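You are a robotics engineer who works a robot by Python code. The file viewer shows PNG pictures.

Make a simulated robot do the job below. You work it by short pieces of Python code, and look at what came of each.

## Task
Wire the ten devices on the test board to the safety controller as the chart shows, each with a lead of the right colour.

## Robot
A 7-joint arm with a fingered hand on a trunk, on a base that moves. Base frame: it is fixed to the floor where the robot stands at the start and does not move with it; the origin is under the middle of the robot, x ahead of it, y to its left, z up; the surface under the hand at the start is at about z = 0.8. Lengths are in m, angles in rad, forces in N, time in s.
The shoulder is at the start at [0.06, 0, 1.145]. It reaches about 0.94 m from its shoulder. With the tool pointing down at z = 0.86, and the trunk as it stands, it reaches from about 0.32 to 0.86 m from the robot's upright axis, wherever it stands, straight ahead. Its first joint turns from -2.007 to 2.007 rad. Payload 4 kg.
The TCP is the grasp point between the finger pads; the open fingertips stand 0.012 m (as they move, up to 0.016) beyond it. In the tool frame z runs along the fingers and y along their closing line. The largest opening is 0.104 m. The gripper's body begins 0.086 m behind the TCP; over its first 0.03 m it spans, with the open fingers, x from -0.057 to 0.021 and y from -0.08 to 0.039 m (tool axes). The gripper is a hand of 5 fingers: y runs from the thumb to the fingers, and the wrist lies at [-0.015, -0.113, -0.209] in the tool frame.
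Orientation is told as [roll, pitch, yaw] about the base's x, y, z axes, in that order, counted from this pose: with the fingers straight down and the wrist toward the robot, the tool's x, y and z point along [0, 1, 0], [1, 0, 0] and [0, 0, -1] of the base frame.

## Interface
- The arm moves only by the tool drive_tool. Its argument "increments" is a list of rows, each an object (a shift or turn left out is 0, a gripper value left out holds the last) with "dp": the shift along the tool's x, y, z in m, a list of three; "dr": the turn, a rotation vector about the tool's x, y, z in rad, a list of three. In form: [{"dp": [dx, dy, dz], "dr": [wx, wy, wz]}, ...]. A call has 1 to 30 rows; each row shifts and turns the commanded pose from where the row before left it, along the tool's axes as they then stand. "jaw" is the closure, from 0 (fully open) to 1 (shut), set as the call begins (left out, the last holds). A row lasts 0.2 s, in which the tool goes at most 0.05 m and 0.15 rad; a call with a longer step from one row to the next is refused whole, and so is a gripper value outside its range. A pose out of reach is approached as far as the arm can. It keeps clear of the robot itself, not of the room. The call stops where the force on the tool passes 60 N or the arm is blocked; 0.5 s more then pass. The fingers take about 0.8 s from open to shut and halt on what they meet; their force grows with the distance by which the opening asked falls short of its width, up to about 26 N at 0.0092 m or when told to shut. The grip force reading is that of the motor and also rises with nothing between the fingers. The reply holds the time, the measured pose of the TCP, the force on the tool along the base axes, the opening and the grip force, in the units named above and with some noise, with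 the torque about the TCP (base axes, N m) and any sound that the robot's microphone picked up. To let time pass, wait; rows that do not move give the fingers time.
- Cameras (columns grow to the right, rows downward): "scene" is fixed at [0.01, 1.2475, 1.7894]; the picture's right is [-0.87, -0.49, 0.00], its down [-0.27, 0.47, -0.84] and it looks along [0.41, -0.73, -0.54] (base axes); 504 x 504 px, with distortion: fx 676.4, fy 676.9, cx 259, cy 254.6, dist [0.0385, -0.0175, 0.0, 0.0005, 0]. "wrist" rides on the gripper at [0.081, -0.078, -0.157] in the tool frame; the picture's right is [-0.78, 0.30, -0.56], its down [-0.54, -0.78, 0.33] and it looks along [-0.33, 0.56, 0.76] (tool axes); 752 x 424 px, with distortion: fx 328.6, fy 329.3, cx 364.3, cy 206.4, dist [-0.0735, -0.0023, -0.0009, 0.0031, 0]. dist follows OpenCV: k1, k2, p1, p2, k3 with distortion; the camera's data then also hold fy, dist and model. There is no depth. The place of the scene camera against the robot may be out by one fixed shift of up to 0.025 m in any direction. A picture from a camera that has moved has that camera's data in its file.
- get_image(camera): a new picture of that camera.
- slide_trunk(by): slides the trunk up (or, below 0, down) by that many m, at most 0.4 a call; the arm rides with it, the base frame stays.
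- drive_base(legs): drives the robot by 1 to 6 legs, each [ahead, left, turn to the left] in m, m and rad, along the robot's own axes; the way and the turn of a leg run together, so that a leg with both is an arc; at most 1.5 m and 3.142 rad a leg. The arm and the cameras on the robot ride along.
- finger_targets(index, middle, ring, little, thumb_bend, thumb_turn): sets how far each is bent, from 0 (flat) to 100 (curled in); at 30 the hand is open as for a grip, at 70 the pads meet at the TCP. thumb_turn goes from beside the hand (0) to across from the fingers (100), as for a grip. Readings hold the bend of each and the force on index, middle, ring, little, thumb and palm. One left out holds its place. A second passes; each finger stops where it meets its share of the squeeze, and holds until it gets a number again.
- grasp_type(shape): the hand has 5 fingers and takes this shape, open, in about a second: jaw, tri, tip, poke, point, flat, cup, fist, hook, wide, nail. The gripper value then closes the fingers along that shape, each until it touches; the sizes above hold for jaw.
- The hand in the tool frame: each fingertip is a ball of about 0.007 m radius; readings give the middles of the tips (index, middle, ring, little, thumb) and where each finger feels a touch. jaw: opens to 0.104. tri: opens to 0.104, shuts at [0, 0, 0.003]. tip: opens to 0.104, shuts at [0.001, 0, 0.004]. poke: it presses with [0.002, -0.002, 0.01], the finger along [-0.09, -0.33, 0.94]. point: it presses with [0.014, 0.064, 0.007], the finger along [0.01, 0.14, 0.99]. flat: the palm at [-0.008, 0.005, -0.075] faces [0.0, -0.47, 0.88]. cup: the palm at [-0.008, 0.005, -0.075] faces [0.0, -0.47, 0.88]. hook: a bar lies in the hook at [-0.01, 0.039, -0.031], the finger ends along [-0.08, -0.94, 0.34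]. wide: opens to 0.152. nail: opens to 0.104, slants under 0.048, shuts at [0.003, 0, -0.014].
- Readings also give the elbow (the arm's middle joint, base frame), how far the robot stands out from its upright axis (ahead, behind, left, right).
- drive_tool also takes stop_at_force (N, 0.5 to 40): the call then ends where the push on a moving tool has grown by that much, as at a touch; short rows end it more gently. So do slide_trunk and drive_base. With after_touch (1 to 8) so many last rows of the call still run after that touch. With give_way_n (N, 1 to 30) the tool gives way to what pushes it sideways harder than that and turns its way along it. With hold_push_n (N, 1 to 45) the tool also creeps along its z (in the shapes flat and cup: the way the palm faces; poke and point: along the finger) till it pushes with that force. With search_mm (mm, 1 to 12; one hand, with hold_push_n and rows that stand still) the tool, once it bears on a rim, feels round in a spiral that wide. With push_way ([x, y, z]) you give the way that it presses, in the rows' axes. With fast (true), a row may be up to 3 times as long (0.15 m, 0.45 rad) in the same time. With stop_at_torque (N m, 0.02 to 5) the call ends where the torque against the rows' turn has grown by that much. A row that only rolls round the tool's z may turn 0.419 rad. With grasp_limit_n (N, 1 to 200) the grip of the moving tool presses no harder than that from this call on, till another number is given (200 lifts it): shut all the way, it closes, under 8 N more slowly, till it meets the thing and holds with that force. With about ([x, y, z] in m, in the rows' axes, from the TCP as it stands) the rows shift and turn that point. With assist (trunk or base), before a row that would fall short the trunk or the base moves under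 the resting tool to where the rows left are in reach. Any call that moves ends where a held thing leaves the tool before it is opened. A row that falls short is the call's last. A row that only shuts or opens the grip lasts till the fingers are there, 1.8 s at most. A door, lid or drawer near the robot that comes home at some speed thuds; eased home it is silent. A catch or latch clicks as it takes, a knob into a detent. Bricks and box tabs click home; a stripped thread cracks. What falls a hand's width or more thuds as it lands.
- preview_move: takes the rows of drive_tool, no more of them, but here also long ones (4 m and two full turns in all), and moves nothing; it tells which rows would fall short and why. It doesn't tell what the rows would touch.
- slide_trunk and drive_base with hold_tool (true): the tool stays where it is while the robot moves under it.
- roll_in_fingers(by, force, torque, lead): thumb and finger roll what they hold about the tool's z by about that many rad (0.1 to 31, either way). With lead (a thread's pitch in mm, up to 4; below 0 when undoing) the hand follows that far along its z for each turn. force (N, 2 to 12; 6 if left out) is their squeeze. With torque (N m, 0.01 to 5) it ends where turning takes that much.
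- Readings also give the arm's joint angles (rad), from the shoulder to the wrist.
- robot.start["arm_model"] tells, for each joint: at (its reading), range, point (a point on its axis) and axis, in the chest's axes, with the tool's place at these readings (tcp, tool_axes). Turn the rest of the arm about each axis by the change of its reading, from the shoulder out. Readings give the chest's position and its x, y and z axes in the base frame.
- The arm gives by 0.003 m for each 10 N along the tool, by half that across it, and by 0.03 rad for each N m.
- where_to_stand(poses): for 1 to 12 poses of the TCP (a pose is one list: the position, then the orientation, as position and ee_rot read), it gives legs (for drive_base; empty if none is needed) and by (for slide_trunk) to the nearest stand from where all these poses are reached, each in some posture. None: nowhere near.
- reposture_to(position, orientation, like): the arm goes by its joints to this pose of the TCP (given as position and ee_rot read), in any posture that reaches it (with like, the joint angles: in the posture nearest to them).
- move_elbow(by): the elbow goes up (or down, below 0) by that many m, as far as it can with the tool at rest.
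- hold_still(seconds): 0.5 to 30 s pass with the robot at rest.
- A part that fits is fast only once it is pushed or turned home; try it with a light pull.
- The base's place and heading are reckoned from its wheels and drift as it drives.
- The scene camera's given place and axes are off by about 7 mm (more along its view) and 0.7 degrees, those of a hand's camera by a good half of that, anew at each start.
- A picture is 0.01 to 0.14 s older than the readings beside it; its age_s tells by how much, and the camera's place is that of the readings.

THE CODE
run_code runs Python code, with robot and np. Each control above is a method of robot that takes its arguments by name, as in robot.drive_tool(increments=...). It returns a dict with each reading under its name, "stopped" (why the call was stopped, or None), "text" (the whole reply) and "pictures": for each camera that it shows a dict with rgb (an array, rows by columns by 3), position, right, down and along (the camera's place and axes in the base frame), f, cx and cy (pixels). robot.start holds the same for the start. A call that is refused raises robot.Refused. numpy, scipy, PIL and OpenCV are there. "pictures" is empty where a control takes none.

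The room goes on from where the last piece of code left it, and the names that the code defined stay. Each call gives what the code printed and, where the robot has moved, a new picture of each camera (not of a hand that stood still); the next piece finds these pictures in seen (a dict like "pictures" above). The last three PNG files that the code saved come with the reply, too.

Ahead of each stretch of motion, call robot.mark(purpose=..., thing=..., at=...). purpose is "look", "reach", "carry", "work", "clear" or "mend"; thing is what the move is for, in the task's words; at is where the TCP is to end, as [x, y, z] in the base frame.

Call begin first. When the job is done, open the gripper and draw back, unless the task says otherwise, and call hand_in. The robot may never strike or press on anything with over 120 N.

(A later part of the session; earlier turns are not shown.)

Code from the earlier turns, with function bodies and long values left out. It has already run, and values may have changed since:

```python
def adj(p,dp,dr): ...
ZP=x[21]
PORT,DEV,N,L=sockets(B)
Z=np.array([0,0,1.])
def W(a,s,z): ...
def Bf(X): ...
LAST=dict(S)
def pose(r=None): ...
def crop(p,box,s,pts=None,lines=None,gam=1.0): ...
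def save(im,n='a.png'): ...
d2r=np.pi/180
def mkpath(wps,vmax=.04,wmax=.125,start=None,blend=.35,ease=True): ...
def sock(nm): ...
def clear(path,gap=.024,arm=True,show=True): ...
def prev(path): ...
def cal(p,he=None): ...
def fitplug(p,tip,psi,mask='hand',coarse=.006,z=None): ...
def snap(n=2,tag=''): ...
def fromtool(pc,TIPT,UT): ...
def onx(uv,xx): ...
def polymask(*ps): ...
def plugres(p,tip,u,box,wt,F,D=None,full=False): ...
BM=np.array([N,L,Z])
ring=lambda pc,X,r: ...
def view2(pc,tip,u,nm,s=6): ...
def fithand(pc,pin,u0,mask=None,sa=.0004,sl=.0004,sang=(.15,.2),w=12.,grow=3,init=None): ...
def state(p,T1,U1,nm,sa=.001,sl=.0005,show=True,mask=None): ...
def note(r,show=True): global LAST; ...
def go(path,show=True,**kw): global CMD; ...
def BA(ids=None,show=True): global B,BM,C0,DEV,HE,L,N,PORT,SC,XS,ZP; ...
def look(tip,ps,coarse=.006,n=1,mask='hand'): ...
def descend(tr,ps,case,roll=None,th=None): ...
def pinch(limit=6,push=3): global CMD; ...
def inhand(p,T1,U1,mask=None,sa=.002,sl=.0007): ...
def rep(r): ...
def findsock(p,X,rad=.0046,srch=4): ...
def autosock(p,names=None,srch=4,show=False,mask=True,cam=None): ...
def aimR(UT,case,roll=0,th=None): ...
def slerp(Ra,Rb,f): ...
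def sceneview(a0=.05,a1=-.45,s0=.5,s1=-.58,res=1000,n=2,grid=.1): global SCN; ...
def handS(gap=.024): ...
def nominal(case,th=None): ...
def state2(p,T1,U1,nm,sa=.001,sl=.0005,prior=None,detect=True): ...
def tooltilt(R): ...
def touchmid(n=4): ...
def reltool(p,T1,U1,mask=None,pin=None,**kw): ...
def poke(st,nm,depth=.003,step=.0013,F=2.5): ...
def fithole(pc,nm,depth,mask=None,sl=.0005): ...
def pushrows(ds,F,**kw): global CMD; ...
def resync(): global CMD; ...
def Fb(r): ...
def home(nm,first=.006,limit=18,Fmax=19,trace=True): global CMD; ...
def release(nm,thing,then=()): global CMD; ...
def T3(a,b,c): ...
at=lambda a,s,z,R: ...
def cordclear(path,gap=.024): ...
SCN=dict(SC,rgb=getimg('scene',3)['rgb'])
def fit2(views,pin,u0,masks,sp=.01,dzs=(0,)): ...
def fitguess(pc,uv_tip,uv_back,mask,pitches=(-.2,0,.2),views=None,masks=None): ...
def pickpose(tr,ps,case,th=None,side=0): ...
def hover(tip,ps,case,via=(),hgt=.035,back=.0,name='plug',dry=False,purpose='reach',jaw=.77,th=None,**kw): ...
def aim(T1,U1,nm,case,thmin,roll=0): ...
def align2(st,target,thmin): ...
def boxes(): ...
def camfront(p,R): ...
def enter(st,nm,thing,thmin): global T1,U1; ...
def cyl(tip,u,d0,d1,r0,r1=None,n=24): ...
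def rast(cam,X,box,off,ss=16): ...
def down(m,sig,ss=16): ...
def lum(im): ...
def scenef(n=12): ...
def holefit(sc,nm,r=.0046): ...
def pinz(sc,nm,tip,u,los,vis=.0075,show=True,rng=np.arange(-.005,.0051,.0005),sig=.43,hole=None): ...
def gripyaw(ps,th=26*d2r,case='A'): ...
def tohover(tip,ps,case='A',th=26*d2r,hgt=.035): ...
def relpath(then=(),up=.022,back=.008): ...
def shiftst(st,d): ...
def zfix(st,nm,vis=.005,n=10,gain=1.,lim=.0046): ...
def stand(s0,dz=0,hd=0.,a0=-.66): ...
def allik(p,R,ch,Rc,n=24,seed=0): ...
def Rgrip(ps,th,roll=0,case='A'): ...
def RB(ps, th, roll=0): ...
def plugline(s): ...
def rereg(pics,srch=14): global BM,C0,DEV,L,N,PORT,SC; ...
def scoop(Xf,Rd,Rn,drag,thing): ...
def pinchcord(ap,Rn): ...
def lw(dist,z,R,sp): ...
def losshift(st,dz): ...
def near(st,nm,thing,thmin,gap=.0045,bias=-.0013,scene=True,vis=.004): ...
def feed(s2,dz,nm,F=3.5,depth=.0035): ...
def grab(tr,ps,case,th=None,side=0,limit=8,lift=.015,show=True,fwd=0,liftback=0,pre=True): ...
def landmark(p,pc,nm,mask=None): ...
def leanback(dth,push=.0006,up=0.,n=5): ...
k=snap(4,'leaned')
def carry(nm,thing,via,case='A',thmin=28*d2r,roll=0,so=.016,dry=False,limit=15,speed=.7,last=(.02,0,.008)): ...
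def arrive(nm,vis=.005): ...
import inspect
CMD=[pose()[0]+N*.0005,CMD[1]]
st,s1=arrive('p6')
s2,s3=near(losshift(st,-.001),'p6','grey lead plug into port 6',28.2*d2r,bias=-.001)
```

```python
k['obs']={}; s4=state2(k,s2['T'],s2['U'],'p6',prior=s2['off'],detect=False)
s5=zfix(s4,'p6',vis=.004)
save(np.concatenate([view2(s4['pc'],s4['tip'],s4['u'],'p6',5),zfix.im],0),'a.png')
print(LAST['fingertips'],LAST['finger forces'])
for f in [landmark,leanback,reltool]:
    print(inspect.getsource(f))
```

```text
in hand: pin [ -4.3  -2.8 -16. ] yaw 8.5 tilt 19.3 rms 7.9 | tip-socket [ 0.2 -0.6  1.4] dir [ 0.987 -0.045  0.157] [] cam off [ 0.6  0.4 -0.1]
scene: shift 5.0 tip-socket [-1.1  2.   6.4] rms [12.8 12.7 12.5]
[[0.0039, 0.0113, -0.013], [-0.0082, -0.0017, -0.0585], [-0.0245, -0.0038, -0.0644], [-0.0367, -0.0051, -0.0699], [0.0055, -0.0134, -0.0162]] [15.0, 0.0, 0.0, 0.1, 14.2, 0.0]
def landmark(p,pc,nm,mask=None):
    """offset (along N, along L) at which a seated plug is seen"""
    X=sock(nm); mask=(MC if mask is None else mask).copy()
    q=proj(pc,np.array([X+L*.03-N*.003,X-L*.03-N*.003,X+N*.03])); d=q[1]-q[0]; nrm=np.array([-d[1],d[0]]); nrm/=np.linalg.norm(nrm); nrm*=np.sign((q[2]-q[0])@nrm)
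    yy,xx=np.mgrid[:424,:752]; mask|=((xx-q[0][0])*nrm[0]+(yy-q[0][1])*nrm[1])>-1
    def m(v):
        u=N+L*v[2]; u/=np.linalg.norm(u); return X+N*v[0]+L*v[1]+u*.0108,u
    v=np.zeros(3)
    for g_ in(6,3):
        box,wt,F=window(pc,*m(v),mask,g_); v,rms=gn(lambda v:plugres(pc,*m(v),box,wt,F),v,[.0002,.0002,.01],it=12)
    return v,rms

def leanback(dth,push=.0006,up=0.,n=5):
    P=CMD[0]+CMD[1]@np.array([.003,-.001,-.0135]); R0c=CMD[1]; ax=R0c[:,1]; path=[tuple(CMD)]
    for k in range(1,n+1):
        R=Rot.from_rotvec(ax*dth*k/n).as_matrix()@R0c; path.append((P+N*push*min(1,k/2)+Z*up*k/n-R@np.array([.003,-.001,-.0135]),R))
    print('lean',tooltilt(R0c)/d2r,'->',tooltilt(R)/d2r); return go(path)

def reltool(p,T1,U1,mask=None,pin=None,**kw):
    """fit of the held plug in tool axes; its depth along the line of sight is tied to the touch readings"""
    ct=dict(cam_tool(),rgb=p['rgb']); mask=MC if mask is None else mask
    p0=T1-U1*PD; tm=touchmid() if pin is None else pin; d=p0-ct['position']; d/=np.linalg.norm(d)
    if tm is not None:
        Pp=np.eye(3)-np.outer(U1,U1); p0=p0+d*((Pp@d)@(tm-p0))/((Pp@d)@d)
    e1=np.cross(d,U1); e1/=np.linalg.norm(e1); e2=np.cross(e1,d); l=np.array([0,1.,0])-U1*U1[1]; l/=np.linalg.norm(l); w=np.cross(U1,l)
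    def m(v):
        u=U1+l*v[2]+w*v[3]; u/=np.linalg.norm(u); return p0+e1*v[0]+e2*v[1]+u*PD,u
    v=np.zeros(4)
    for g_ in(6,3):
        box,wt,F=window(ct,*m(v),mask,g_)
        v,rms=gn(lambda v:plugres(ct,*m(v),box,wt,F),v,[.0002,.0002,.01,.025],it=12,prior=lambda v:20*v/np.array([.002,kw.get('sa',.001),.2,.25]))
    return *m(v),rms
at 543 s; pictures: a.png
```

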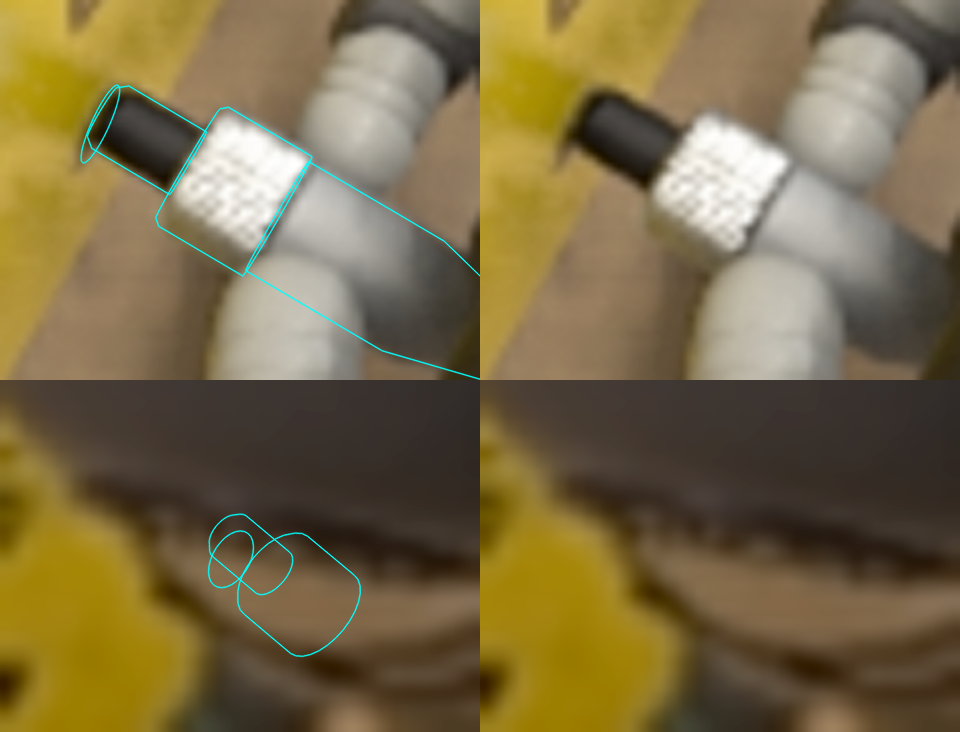

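```python
def repoke(st,nm,dl,dz,back=.0012,depth=.0035,F=3.5):
    p0=CMD[0]-N*back+L*dl+Z*dz; n=int(np.ceil((back+depth)/.0012))
    go([tuple(CMD),(CMD[0]-N*back+(L*dl+Z*dz)*.4,CMD[1]),(p0,CMD[1])],show=False)
    r=go([tuple(CMD)]+[(p0+N*(back+depth)*k/n,CMD[1]) for k in range(1,n+1)],stop_at_force=F)
    k3=snap(1,'push'); c0=adj(cal(k3),*st['off']); tip,u=fromtool(c0,st['T'],st['U']); print('rigid',((Bf(tip)-Bf(sock(nm)))*1000).round(1))
    t3,u3,v=fithole(c0,nm,.003); save(view2(c0,t3,u3,nm,5),'a.png'); return r,v
resync()
r,v=repoke(s4,'p6',.0008,-.0012)
```

```text
t 544.8 B [-23.9 -24.  827.3] F [-2.7  0.6  0.1] gap 0.0082 ff [14.8, 0.1, 0.0, 0.1, 13.5]  touch [(0, [3.8, 6.8, -12.5]), (4, [3.6, -8.2, -15.5])] 
   off by [-3.8  1.7 -0.6] mm 0.001 rad q [-0.459, 1.365, -0.881, 1.62, 0.211, 0.154, 1.946]
rigid [-0.1 -0.9  0.5]
depth -1.8  side 0.2  yaw 33.8 pitch 44.8 rms 9.1
at 545 s; pictures: scene, wrist, a.png
```

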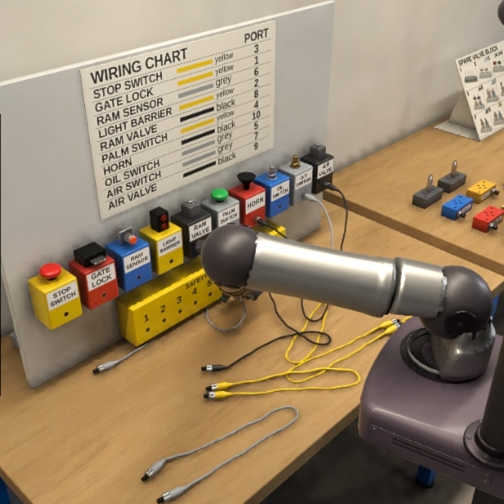

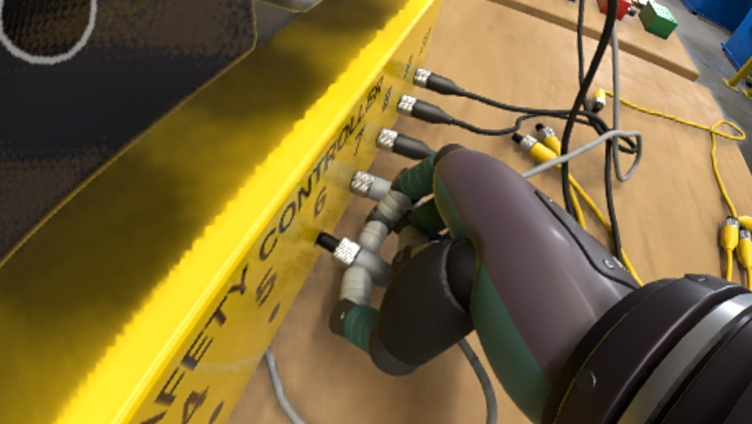

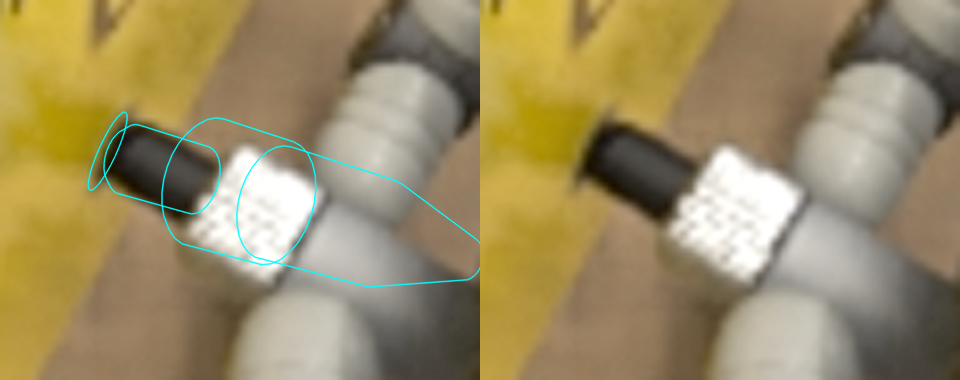

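```python
print(r['text'])
print(Bf(CMD[0]),Bf(pose()[0]))
k=snap(4,'rim'); k['obs']={}; s4=state2(k,s4['T'],s4['U'],'p6',prior=s2['off'],detect=False)
save(view2(s4['pc'],s4['tip'],s4['u'],'p6',5),'a.png')
save(crop(k,(290,140,470,300),5,gam=.7),'b.png')
```

```text
t: 544.8
position: [0.7001, 0.1508, 0.8273]
ee_rot: [0.489, -0.05, -1.734]
ft_force: [-2.4, 1.3, 0.1]
moment: [-0.04, -0.03, 0.0]
finger_gap: 0.0082
grip_force: 15.2
shape: nail
bend: [74.0, 100.0, 100.0, 100.0, 50.0, 100.0]
finger forces: [14.8, 0.1, 0.0, 0.1, 13.5, 0.0]
fingertips: [[0.0031, 0.011, -0.0129], [-0.0082, -0.0017, -0.0585], [-0.0245, -0.0038, -0.0644], [-0.0367, -0.0051, -0.0699], [0.0041, -0.0127, -0.0151]]
touch: [[0.0038, 0.0068, -0.0125], -, -, -, [0.0036, -0.0082, -0.0155]]
joint angles: [-0.459, 1.365, -0.881, 1.62, 0.211, 0.154, 1.946]
elbow: [0.4645, 0.5167, 1.2221]
joints allow a turn about the tool's z of: [2.443, -1.745]
trunk travel left (down, up): [-0.729, 0.261]
robot x, y, heading: [0.0967, 0.3687, -0.01]
stands out: [0.617, 0.276, 0.276, 0.276]
chest position: [0.0979, 0.3696, 1.1499]
chest axes: [[1.0, -0.0051, -0.0016], [0.0051, 1.0, -0.001], [0.0016, 0.001, 1.0]]
[-0.02   -0.0257  0.8279] [-0.0239 -0.024   0.8273]
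in hand: pin [ -4.6  -3.1 -16.2] yaw 8.8 tilt 19.1 rms 8.2 | tip-socket [-0.5 -0.8  0.6] dir [ 0.986 -0.052  0.16 ] [] cam off [ 0.6  0.4 -0.1]
at 545 s; pictures: a.png, b.png
```

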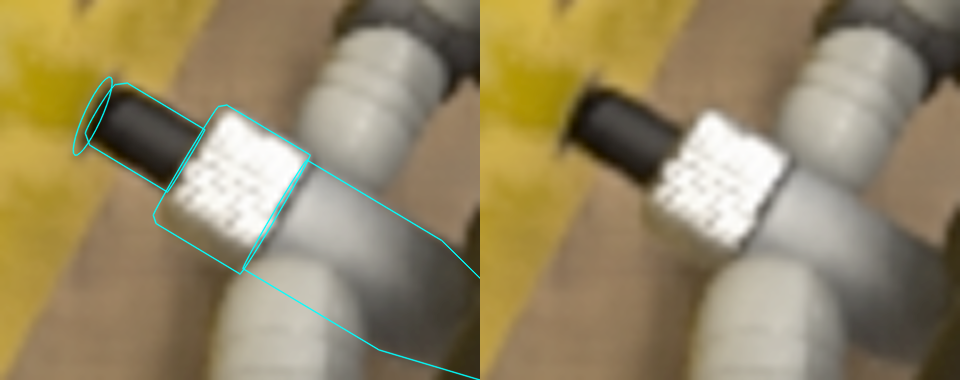

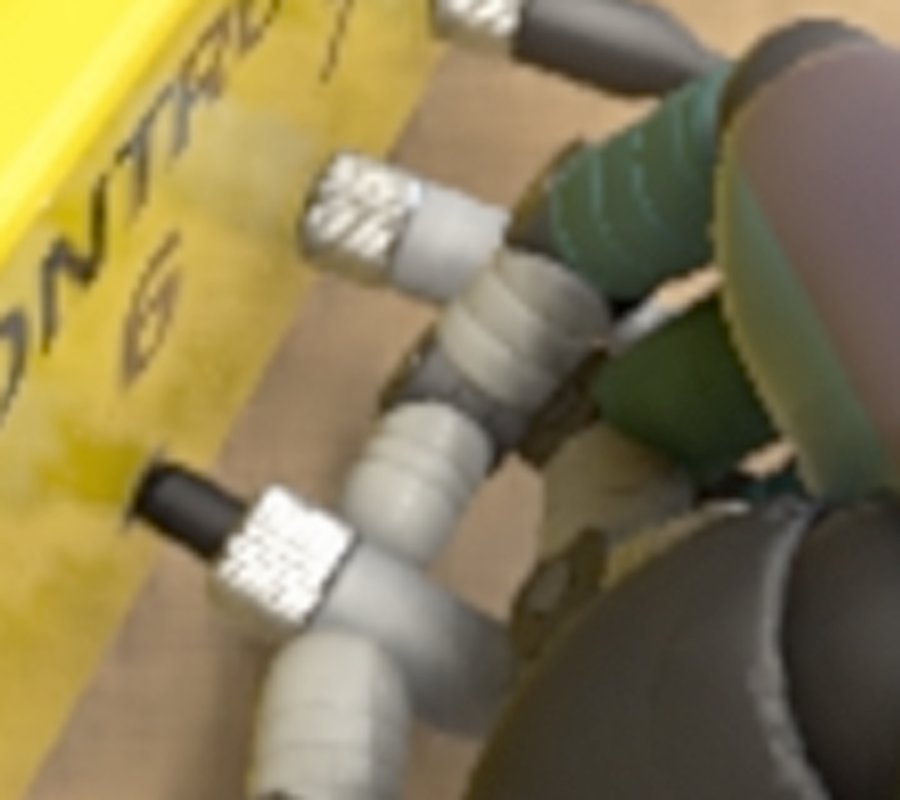

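```python
resync()
r,v=repoke(s4,'p6',.0019,.0016,back=.0015,depth=.0035)
k=snap(3,'rim'); k['obs']={}; s5=state2(k,s4['T'],s4['U'],'p6',prior=s2['off'],detect=False)
```

```text
t 546.9 B [-23.2 -22.  827.2] F [-0.5 -0.4 -0.7] gap 0.0083 ff [13.9, 0.1, 0.1, 0.0, 13.4]  touch [(0, [3.3, 7.9, -11.7]), (4, [2.3, -8.0, -15.9])] STOP stopped in row 4: the force on the tool changed by as much as was aske
   off by [-2.9  0.  -1.7] mm 0.002 rad q [-0.466, 1.365, -0.885, 1.62, 0.215, 0.159, 1.948]
rigid [-0.7  2.7  2.4]
depth -1.9  side 4.0  yaw 34.0 pitch 43.3 rms 9.7
in hand: pin [ -5.4  -2.6 -16.7] yaw 6.2 tilt 21.0 rms 8.3 | tip-socket [-1.3  3.7  1.3] dir [ 0.992 -0.005  0.127] [] cam off [ 0.6  0.4 -0.1]
at 547 s; pictures: scene, wrist, a.png
```

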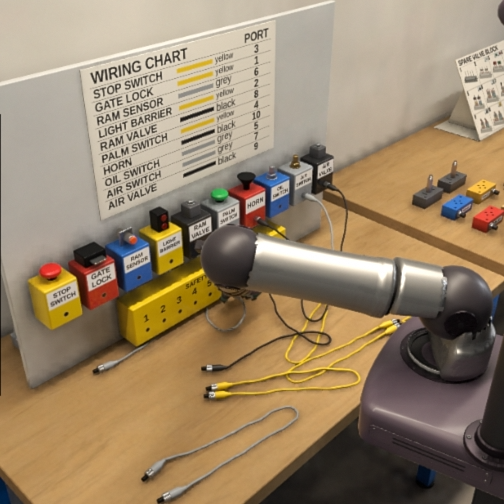

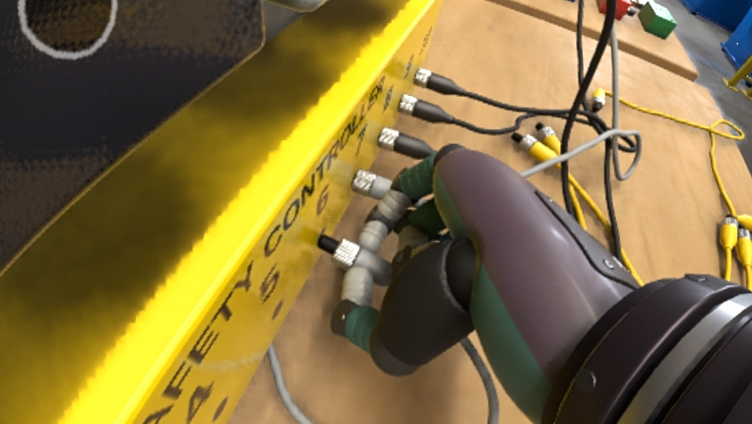

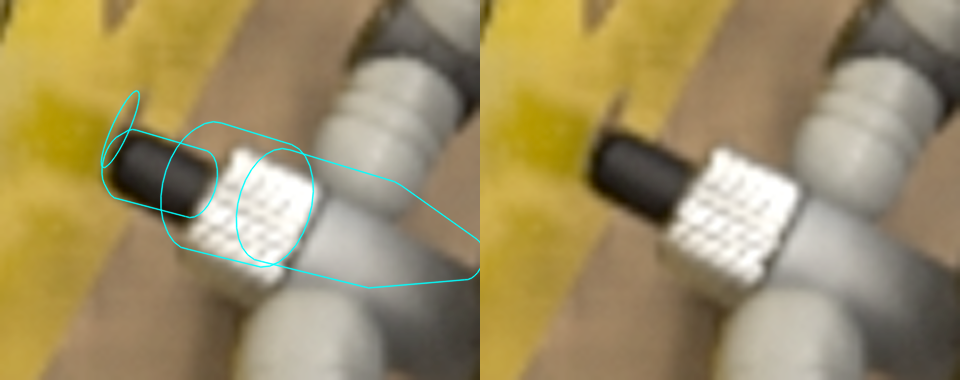

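```python
def meas(st,nm,n=4):
    k=snap(n,'meas'); s=state2(k,st['T'],st['U'],nm,prior=st['off']); return s
resync()
go([tuple(CMD),(CMD[0]-N*.0012-L*.0006,CMD[1]),(CMD[0]-N*.0012-L*.0022+Z*.001,CMD[1])],show=False)
s6=meas(s5,'p6'); save(view2(s6['pc'],s6['tip'],s6['u'],'p6',5),'a.png')
```

```text
in hand: pin [ -5.2  -2.5 -16.4] yaw 5.7 tilt 20.5 rms 8.0 | tip-socket [-0.7  1.3  1.9] dir [0.991 0.003 0.133] ['p5'] cam off [ 0.4  0.3 -0.1]
at 548 s; pictures: scene, wrist, a.png
```

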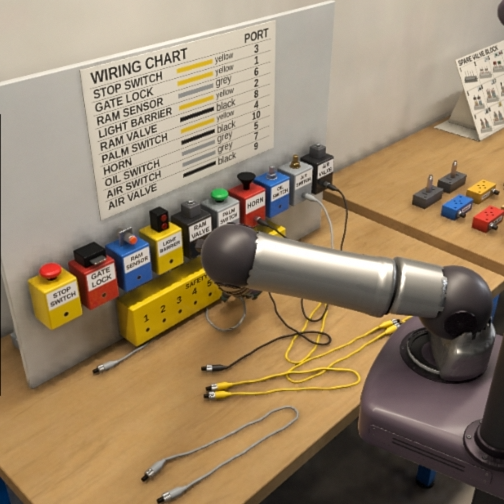

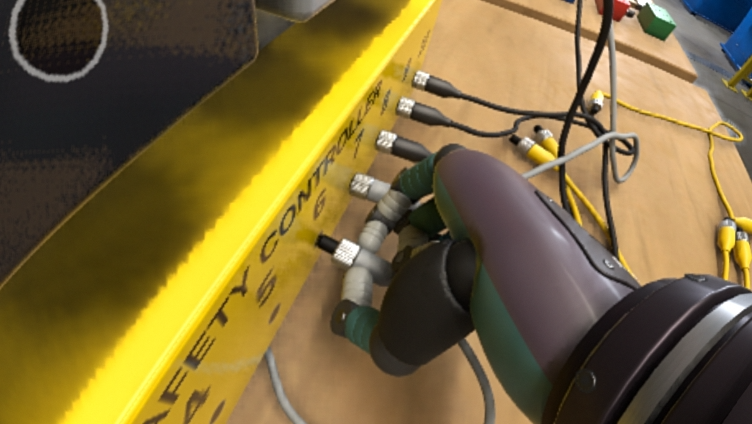

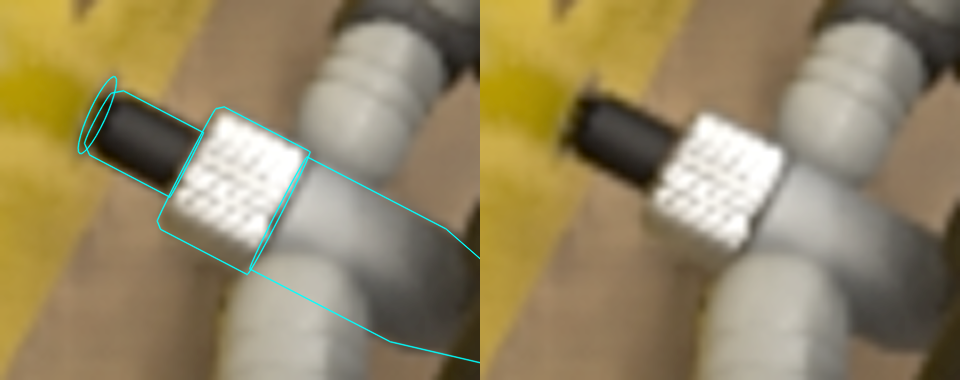

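```python
def pushin(st,nm,d=.0045,dl=0,dz=0,F=3.5):
    n=int(np.ceil(d/.0012)); p0=CMD[0]+L*dl+Z*dz
    r=go([tuple(CMD)]+[(p0+N*d*k/n,CMD[1]) for k in range(1,n+1)],stop_at_force=F)
    k3=snap(2,'push'); c0=adj(cal(k3),*st['off']); tip,u=fromtool(c0,st['T'],st['U']); print('rigid',((Bf(tip)-Bf(sock(nm)))*1000).round(1))
    t3,u3,v=fithole(c0,nm,.003); save(view2(c0,t3,u3,nm,5),'a.png'); return r,v
r,v=pushin(s6,'p6',dz=.0003)
```

```text
t 548.9 B [-20.7 -25.3 830.8] F [-2.2 -1.5  0.6] gap 0.0083 ff [14.7, 0.1, 0.0, 0.1, 13.8]  touch [(0, [4.1, 7.2, -12.0]), (4, [1.2, -7.6, -15.8])] 
rigid [ 2.6 -0.8  1.9]
depth 1.1  side -0.4  yaw 2.2 pitch 5.5 rms 7.7
at 549 s; pictures: scene, wrist, a.png
```

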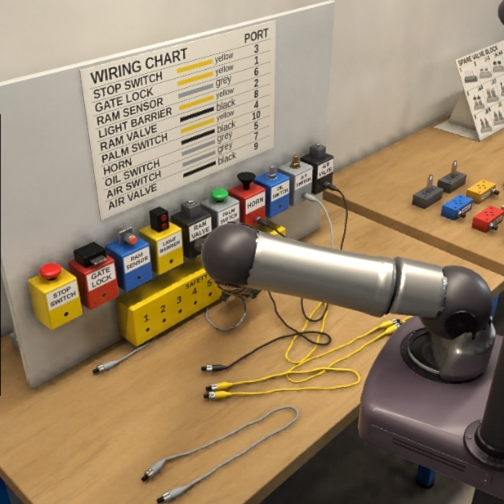

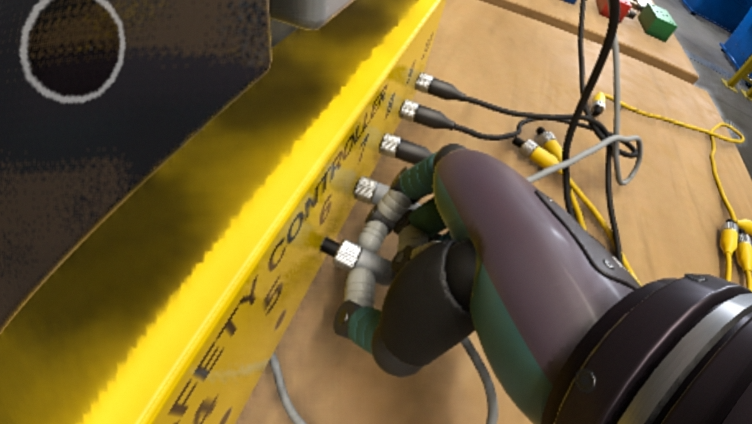

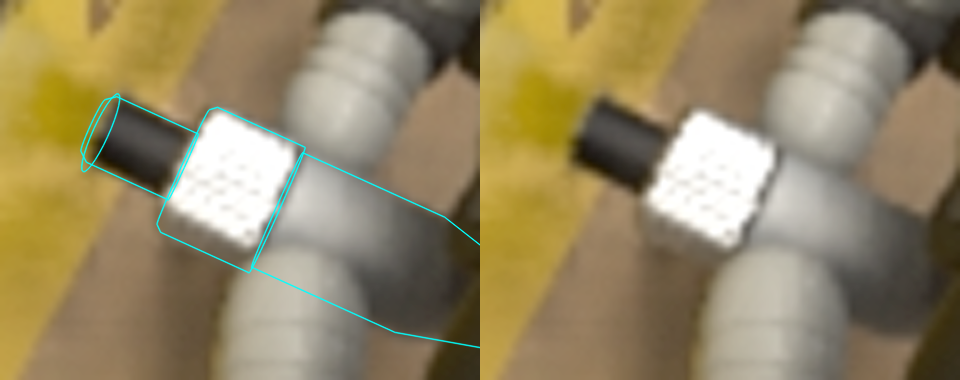

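```python
r=go([tuple(CMD)]+[(CMD[0]+(N*.0012+Z*.0003-L*.0001)*k,CMD[1]) for k in range(1,5)],stop_at_force=8,grasp_limit_n=18)
k3=snap(2,'push'); c0=adj(cal(k3),*s6['off']); t3,u3,v=fithole(c0,'p6',.004); save(view2(c0,t3,u3,'p6',5),'a.png'); print(camfront(*pose()))
```

```text
t 550.0 B [-16.4 -25.6 831.9] F [-6.  -1.5  0. ] gap 0.0083 ff [17.6, 0.0, 0.1, 0.0, 16.3]  touch [(0, [4.0, 7.1, -12.1]), (4, [1.5, -7.3, -15.4])] 
depth 2.8  side 0.4  yaw 0.8 pitch -2.4 rms 7.9
-0.010114402803432317
at 550 s; pictures: scene, wrist, a.png
```

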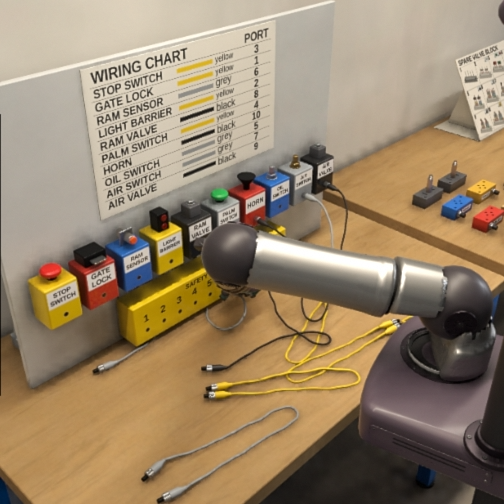

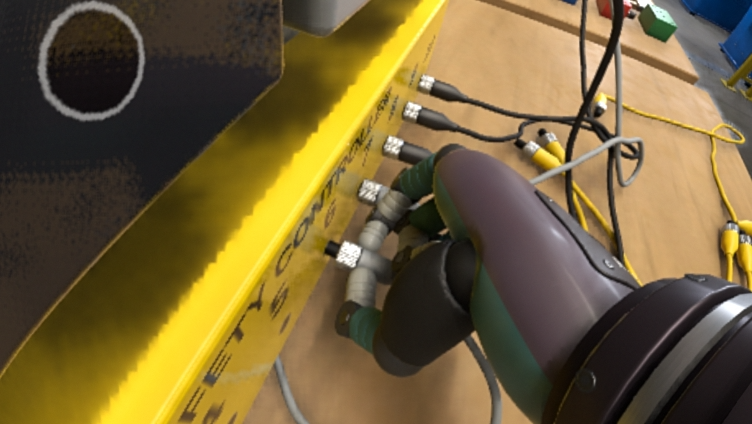

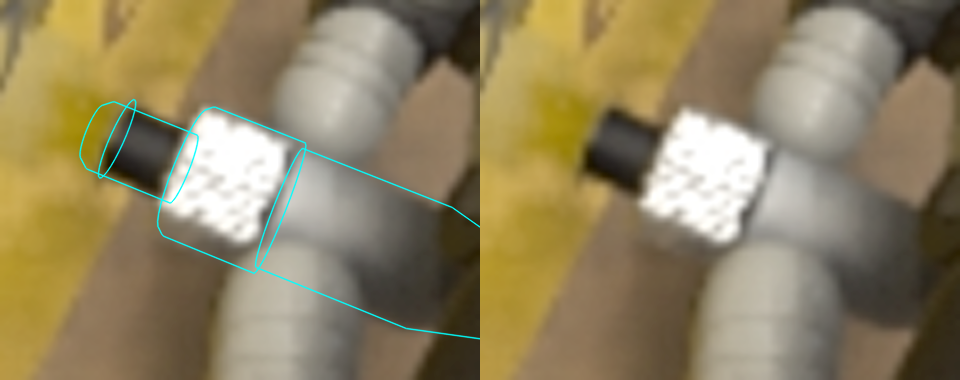

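```python
CMD[0]=CMD[0]-L*.0008
r=leanback(2.2*d2r,push=.0025,n=3)
ok=('snap' in r['text']) or home('p6',first=.005); print(ok)
k3=snap(1,'home'); c0=adj(cal(k3),*s6['off']); save(crop(k3,(290,160,430,300),6,gam=.8),'a.png')
print(camfront(*pose()))
```

```text
lean 28.162643254324717 -> 30.349957633942875
t 551.0 B [-16.1 -26.9 831. ] F [-11.4  -1.1  -1.3] gap 0.0087 ff [17.2, 0.1, 0.1, 0.1, 18.0]  touch [(0, [4.4, 7.2, -13.5]), (4, [0.9, -8.1, -15.3])] 
   off by [-3.9 -1.5  1.1] mm 0.009 rad q [-0.461, 1.381, -0.899, 1.606, 0.23, 0.143, 1.96]
  push t 552.1 B [-14.  -26.  831.3] F [-17.2   1.2  -0.5] ff [18.1, 0.1] 21.1 x 0.0029 -0.0002  
  push t 552.8 B [-13.7 -26.9 832. ] F [-18.3   0.2   0.1] ff [19.0, 0.0] 20.6 x 0.0029 -0.0002  
  push t 553.5 B [-14.  -27.9 832.7] F [-17.6  -0.9  -0.7] ff [19.4, 0.1] 20.4 x 0.0029 -0.0002  
  push t 554.2 B [-13.7 -28.  832.7] F [-18.9   0.3  -0.7] ff [18.8, 0.0] 21.9 x 0.0029 -0.0002  
  push t 554.9 B [-13.7 -27.9 832.7] F [-18.5  -1.3   0.3] ff [19.3, 0.0] 20.4 x 0.0029 -0.0002  
  push t 555.6 B [-13.6 -28.1 833. ] F [-19.1   0.3  -1.2] ff [19.1, 0.0] 21.6 x 0.0029 -0.0002  
  push t 556.3 B [-13.4 -28.1 833.1] F [-19.4   1.1  -1.4] ff [18.9, 0.1] 22.3 x 0.0029 -0.0008  
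False
-0.012073487029276806
at 556 s; pictures: scene, wrist, a.png
```

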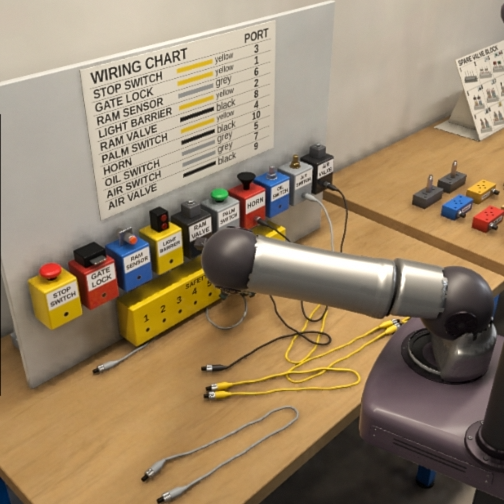

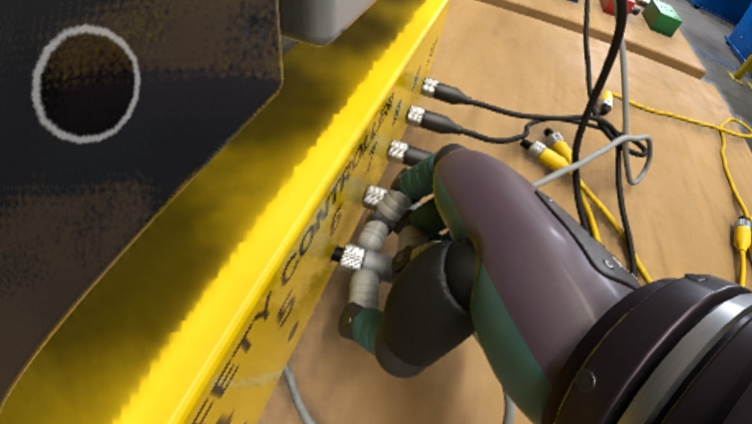

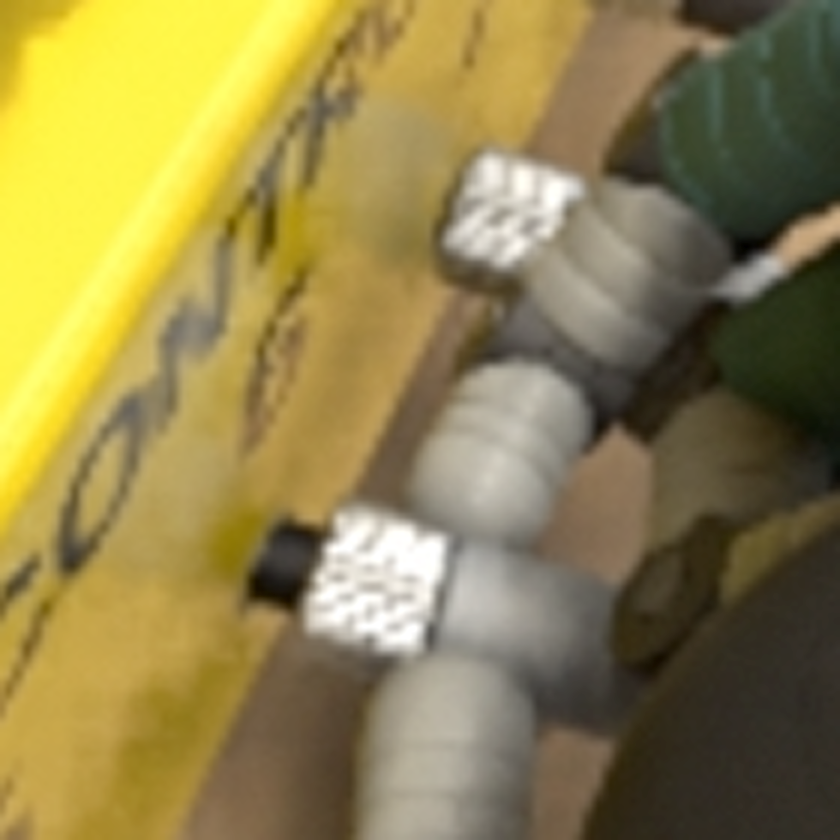

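```python
k3=snap(4,'jam'); c0=adj(cal(k3),*s6['off']); t3,u3,v=fithole(c0,'p6',.0055); save(view2(c0,t3,u3,'p6',5),'a.png')
p_,R_=k3['tcp'],k3['Rt']; tips=np.array(LAST['fingertips']); tc=LAST['touch']
print('tips mid',(Bf(p_+R_@((tips[0]+tips[4])/2))-Bf(sock('p6')))*1000)
print('touch mid',(Bf(p_+R_@((np.array(tc[0])+np.array(tc[4]))/2))-Bf(sock('p6')))*1000, tc)
print('CMD-pose',BM@(CMD[0]-p_)*1000)
```

```text
depth 5.4  side -1.2  yaw 5.1 pitch 6.5 rms 8.0
tips mid [-19.3982  -3.9493   0.5251]
touch mid [-17.0543  -4.135   -0.0864] [[0.0039, 0.0069, -0.0127], None, None, None, [0.0016, -0.008, -0.0148]]
CMD-pose [ 8.129   2.3585 -0.6172]
at 556 s; pictures: a.png
```

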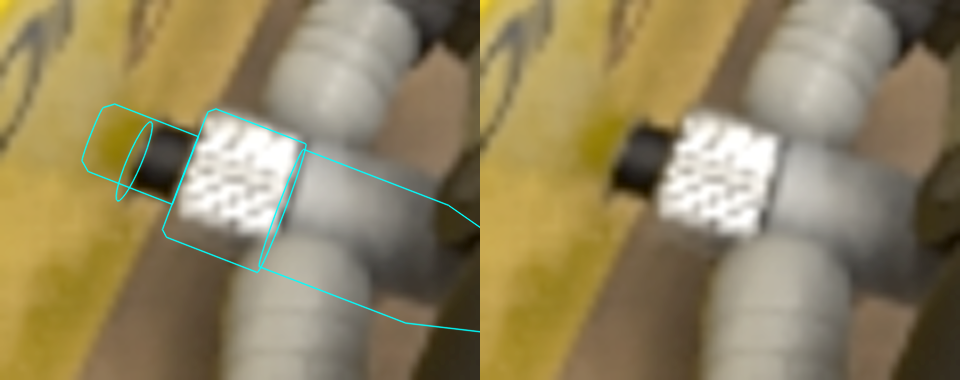

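```python
def pinchoff(nm,n=3):
    k=snap(n,'jam'); p_,R_=k['tcp'],k['Rt']; tips=np.array(LAST['fingertips']); e=Bf(p_+R_@((tips[0]+tips[4])/2))-Bf(sock(nm)); print('pinch-socket',(e*1000).round(1),'CMD-pose',(BM@(CMD[0]-p_)*1000).round(1)); return k,e
c=CMD[0].copy()
r=go([tuple(CMD),(c-N*.002+L*.0005,CMD[1]),(c-N*.0035+L*.0013,CMD[1]),(c-N*.0035+L*.002,CMD[1]),(c-N*.0035+L*.002,CMD[1])],grasp_limit_n=18)
k3,e=pinchoff('p6'); save(crop(k3,(290,160,430,300),6,gam=.8),'a.png')
```

```text
t 557.2 B [-12.8 -26.6 832.4] F [-11.8  -1.6  -1.9] gap 0.009 ff [19.5, 0.0, 0.1, 0.0, 18.8]  touch [(0, [3.8, 6.6, -13.1]), (4, [1.4, -8.2, -14.9])] 
   off by [-4.9 -3.1  1.4] mm 0.013 rad q [-0.459, 1.382, -0.902, 1.593, 0.234, 0.155, 1.958]
pinch-socket [-19.5  -3.5   0.7] CMD-pose [ 5.   3.9 -0.8]
at 557 s; pictures: scene, wrist, a.png
```

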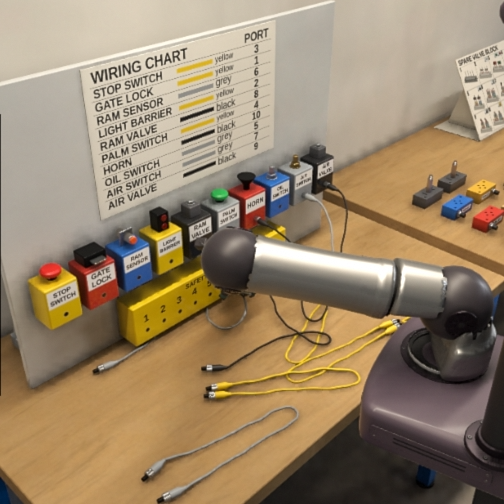

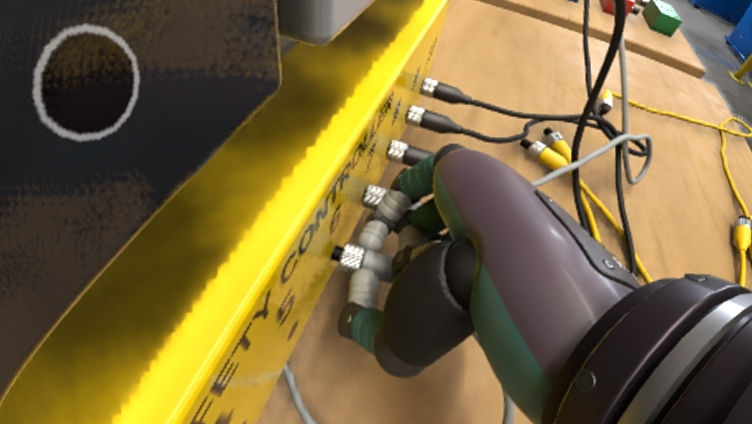

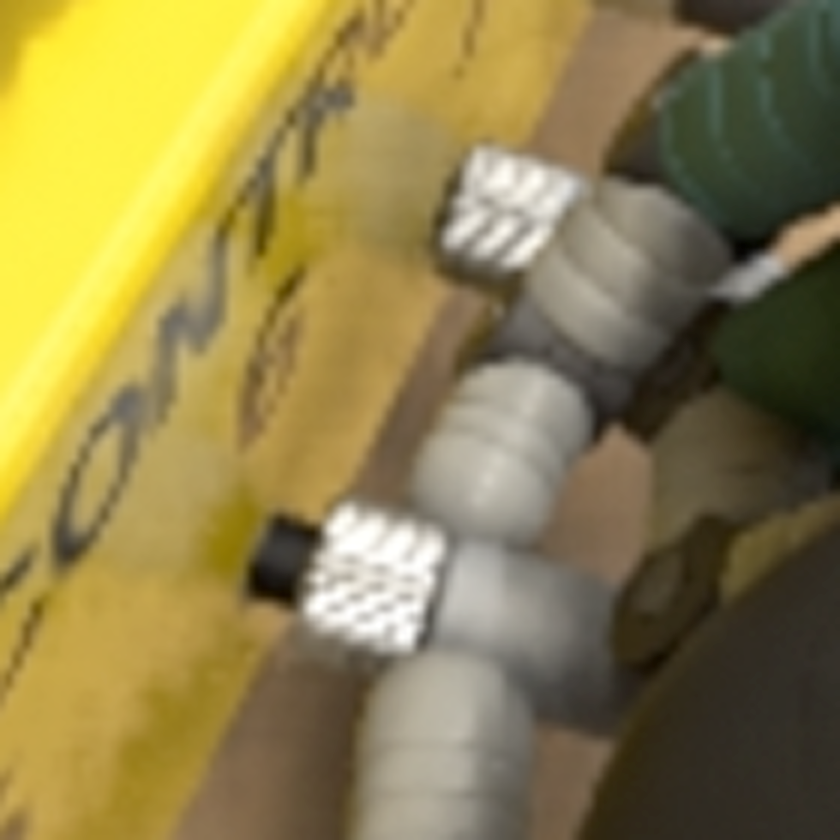

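```python
c=CMD[0].copy()
r=go([tuple(CMD)]+[(c+L*.001*k-Z*.0001*k,CMD[1]) for k in (1,2,3,3)],grasp_limit_n=18)
k3,e=pinchoff('p6'); save(crop(k3,(290,160,430,300),6,gam=.8),'a.png')
```

```text
t 558.1 B [-12.8 -25.9 832.9] F [-11.1  -4.7  -0.1] gap 0.009 ff [20.2, 0.0, 0.0, 0.1, 16.6]  touch [(0, [4.5, 7.2, -12.1]), (4, [1.1, -7.6, -15.3])] 
   off by [-4.9 -5.4  2.2] mm 0.014 rad q [-0.463, 1.384, -0.904, 1.592, 0.236, 0.162, 1.96]
pinch-socket [-17.8  -1.1  -0.2] CMD-pose [ 4.4  4.4 -0.8]
at 558 s; pictures: scene, wrist, a.png
```

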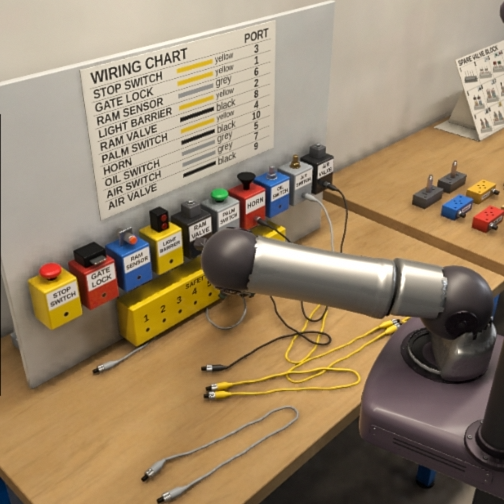

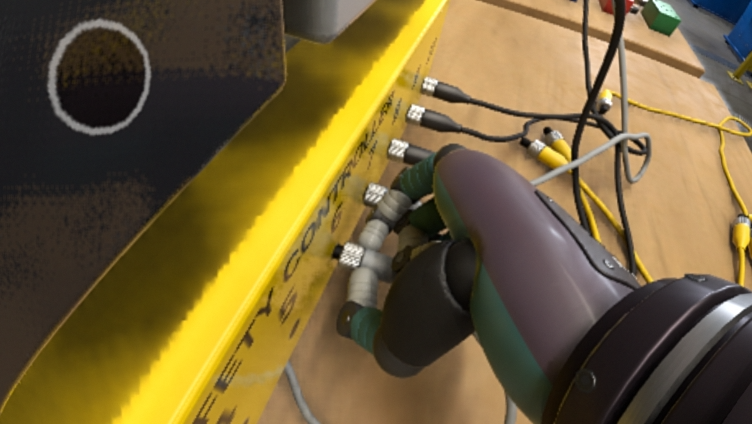

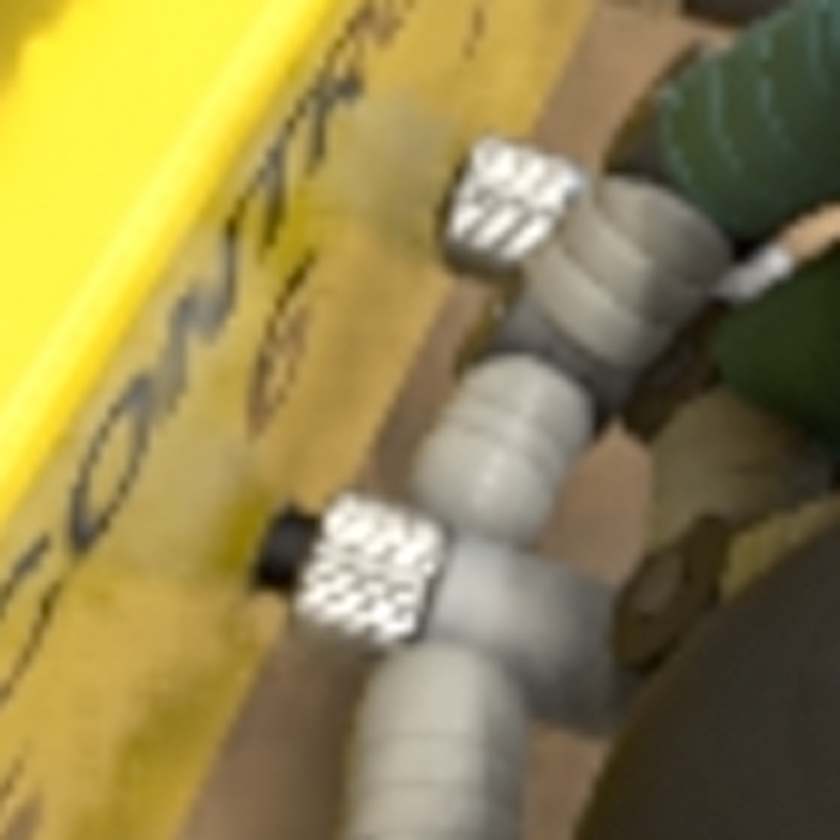

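```python
c=CMD[0].copy()
r=go([tuple(CMD)]+[(c+N*.0014*k,CMD[1]) for k in (1,2,3,3,3)],grasp_limit_n=18)
k3,e=pinchoff('p6'); save(crop(k3,(290,160,430,300),6,gam=.8),'a.png'); print(camfront(*pose()))
```

```text
t 559.2 B [ -8.4 -24.6 832.5] F [-12.3  -5.   -0.8] gap 0.0089 ff [20.7, 0.0, 0.0, 0.0, 15.6]  touch [(0, [3.4, 7.3, -11.6]), (4, [0.9, -7.2, -16.0])] 
   > heard: snap
   off by [-4.7 -4.   1.8] mm 0.016 rad q [-0.457, 1.386, -0.904, 1.576, 0.237, 0.175, 1.96]
pinch-socket [-12.7  -0.9   1.2] CMD-pose [ 3.9  3.5 -1.6]
-0.006941366226860255
at 559 s; pictures: scene, wrist, a.png
```

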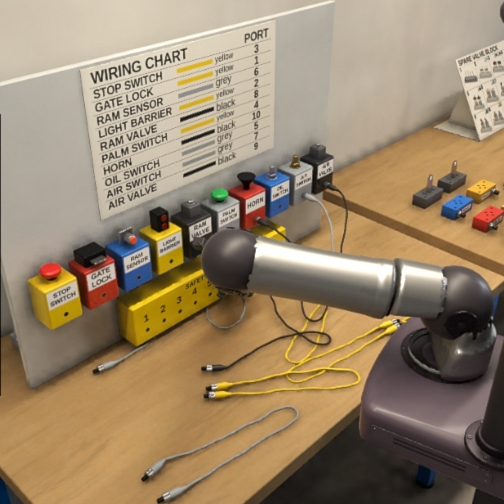

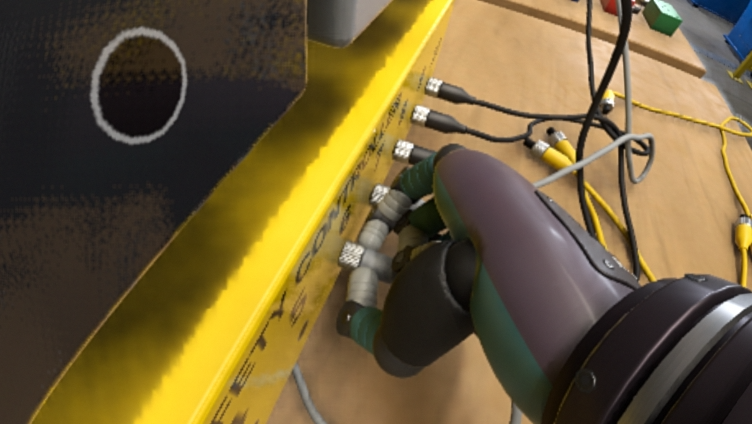

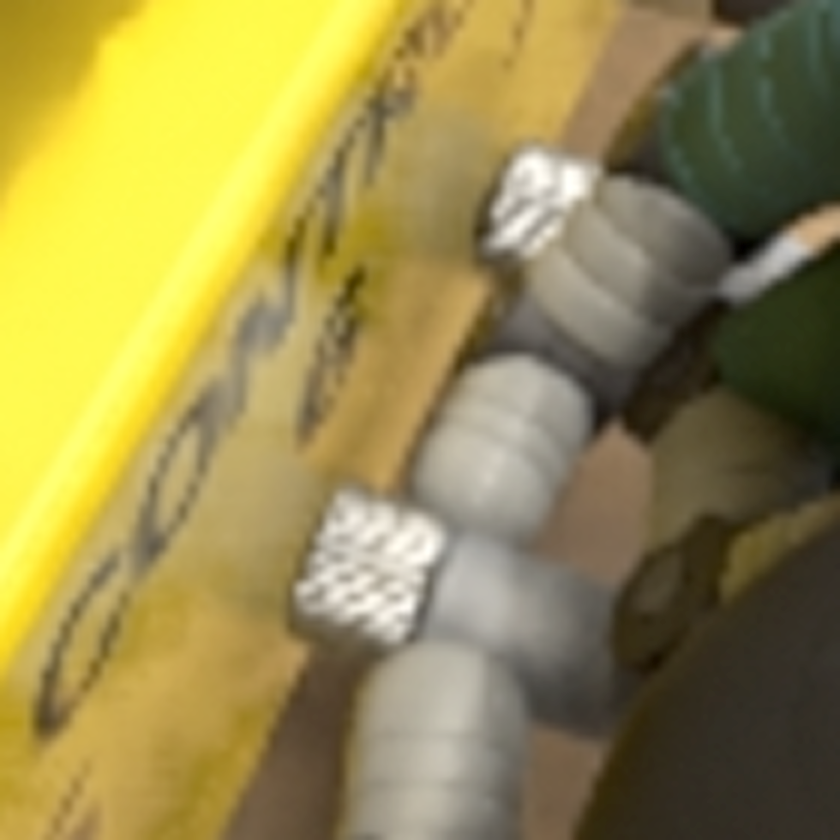

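```python
sceneview(n=4)
tipg,psg,rms=fitplug(SCN,W(-.28,.44,ZP),100*d2r,mask=None,coarse=.003); print(Bf(tipg),psg/d2r,rms)
tipb,psb,rms=fitplug(SCN,W(-.335,.45,ZP),75*d2r,mask=None,coarse=.003); print(Bf(tipb),psb/d2r,rms)
save(sceneview(0.05,-.45,.55,-.1,res=1500,n=4,grid=.1),'top.png')
pg,Rg=pickpose(tipg,psg,'A',27*d2r)
c_=pose()[0]
path=mkpath([(c_+Z*.022-N*.008,CMD[1],.4),(W(-.09,0,.885),CMD[1],.7),(pg+Z*.035,Rg,.9)],start=(c_,CMD[1])); clear(path); cordclear(path); prev(path[:31])
```

```text
[-0.2828  0.4416  0.8076] 97.34092430208462 5.026202349514839
[-0.336   0.4513  0.8076] 76.24173191620827 5.371286157669752
rows 21 near(d,row,sphere/52): {'ctrl': (0.006, 0, 7), 'dev': (0.007, 0, 50), 'p7': (-0.001, 0, 22)} ik 0.0 q [-0.79  0.97 -0.24  2.06  0.03 -0.62  0.98]
   cords {}
preview: every row is in reach
fingertips at the last pose, as now bent (base frame): [[0.583, 0.635, 0.841], [0.565, 0.607, 0.876], [0.561, 0.589, 0.875], [0.558, 0.576, 0.874], [0.559, 0.635, 0.844]]
at 559 s; pictures: scene, wrist, top.png
```

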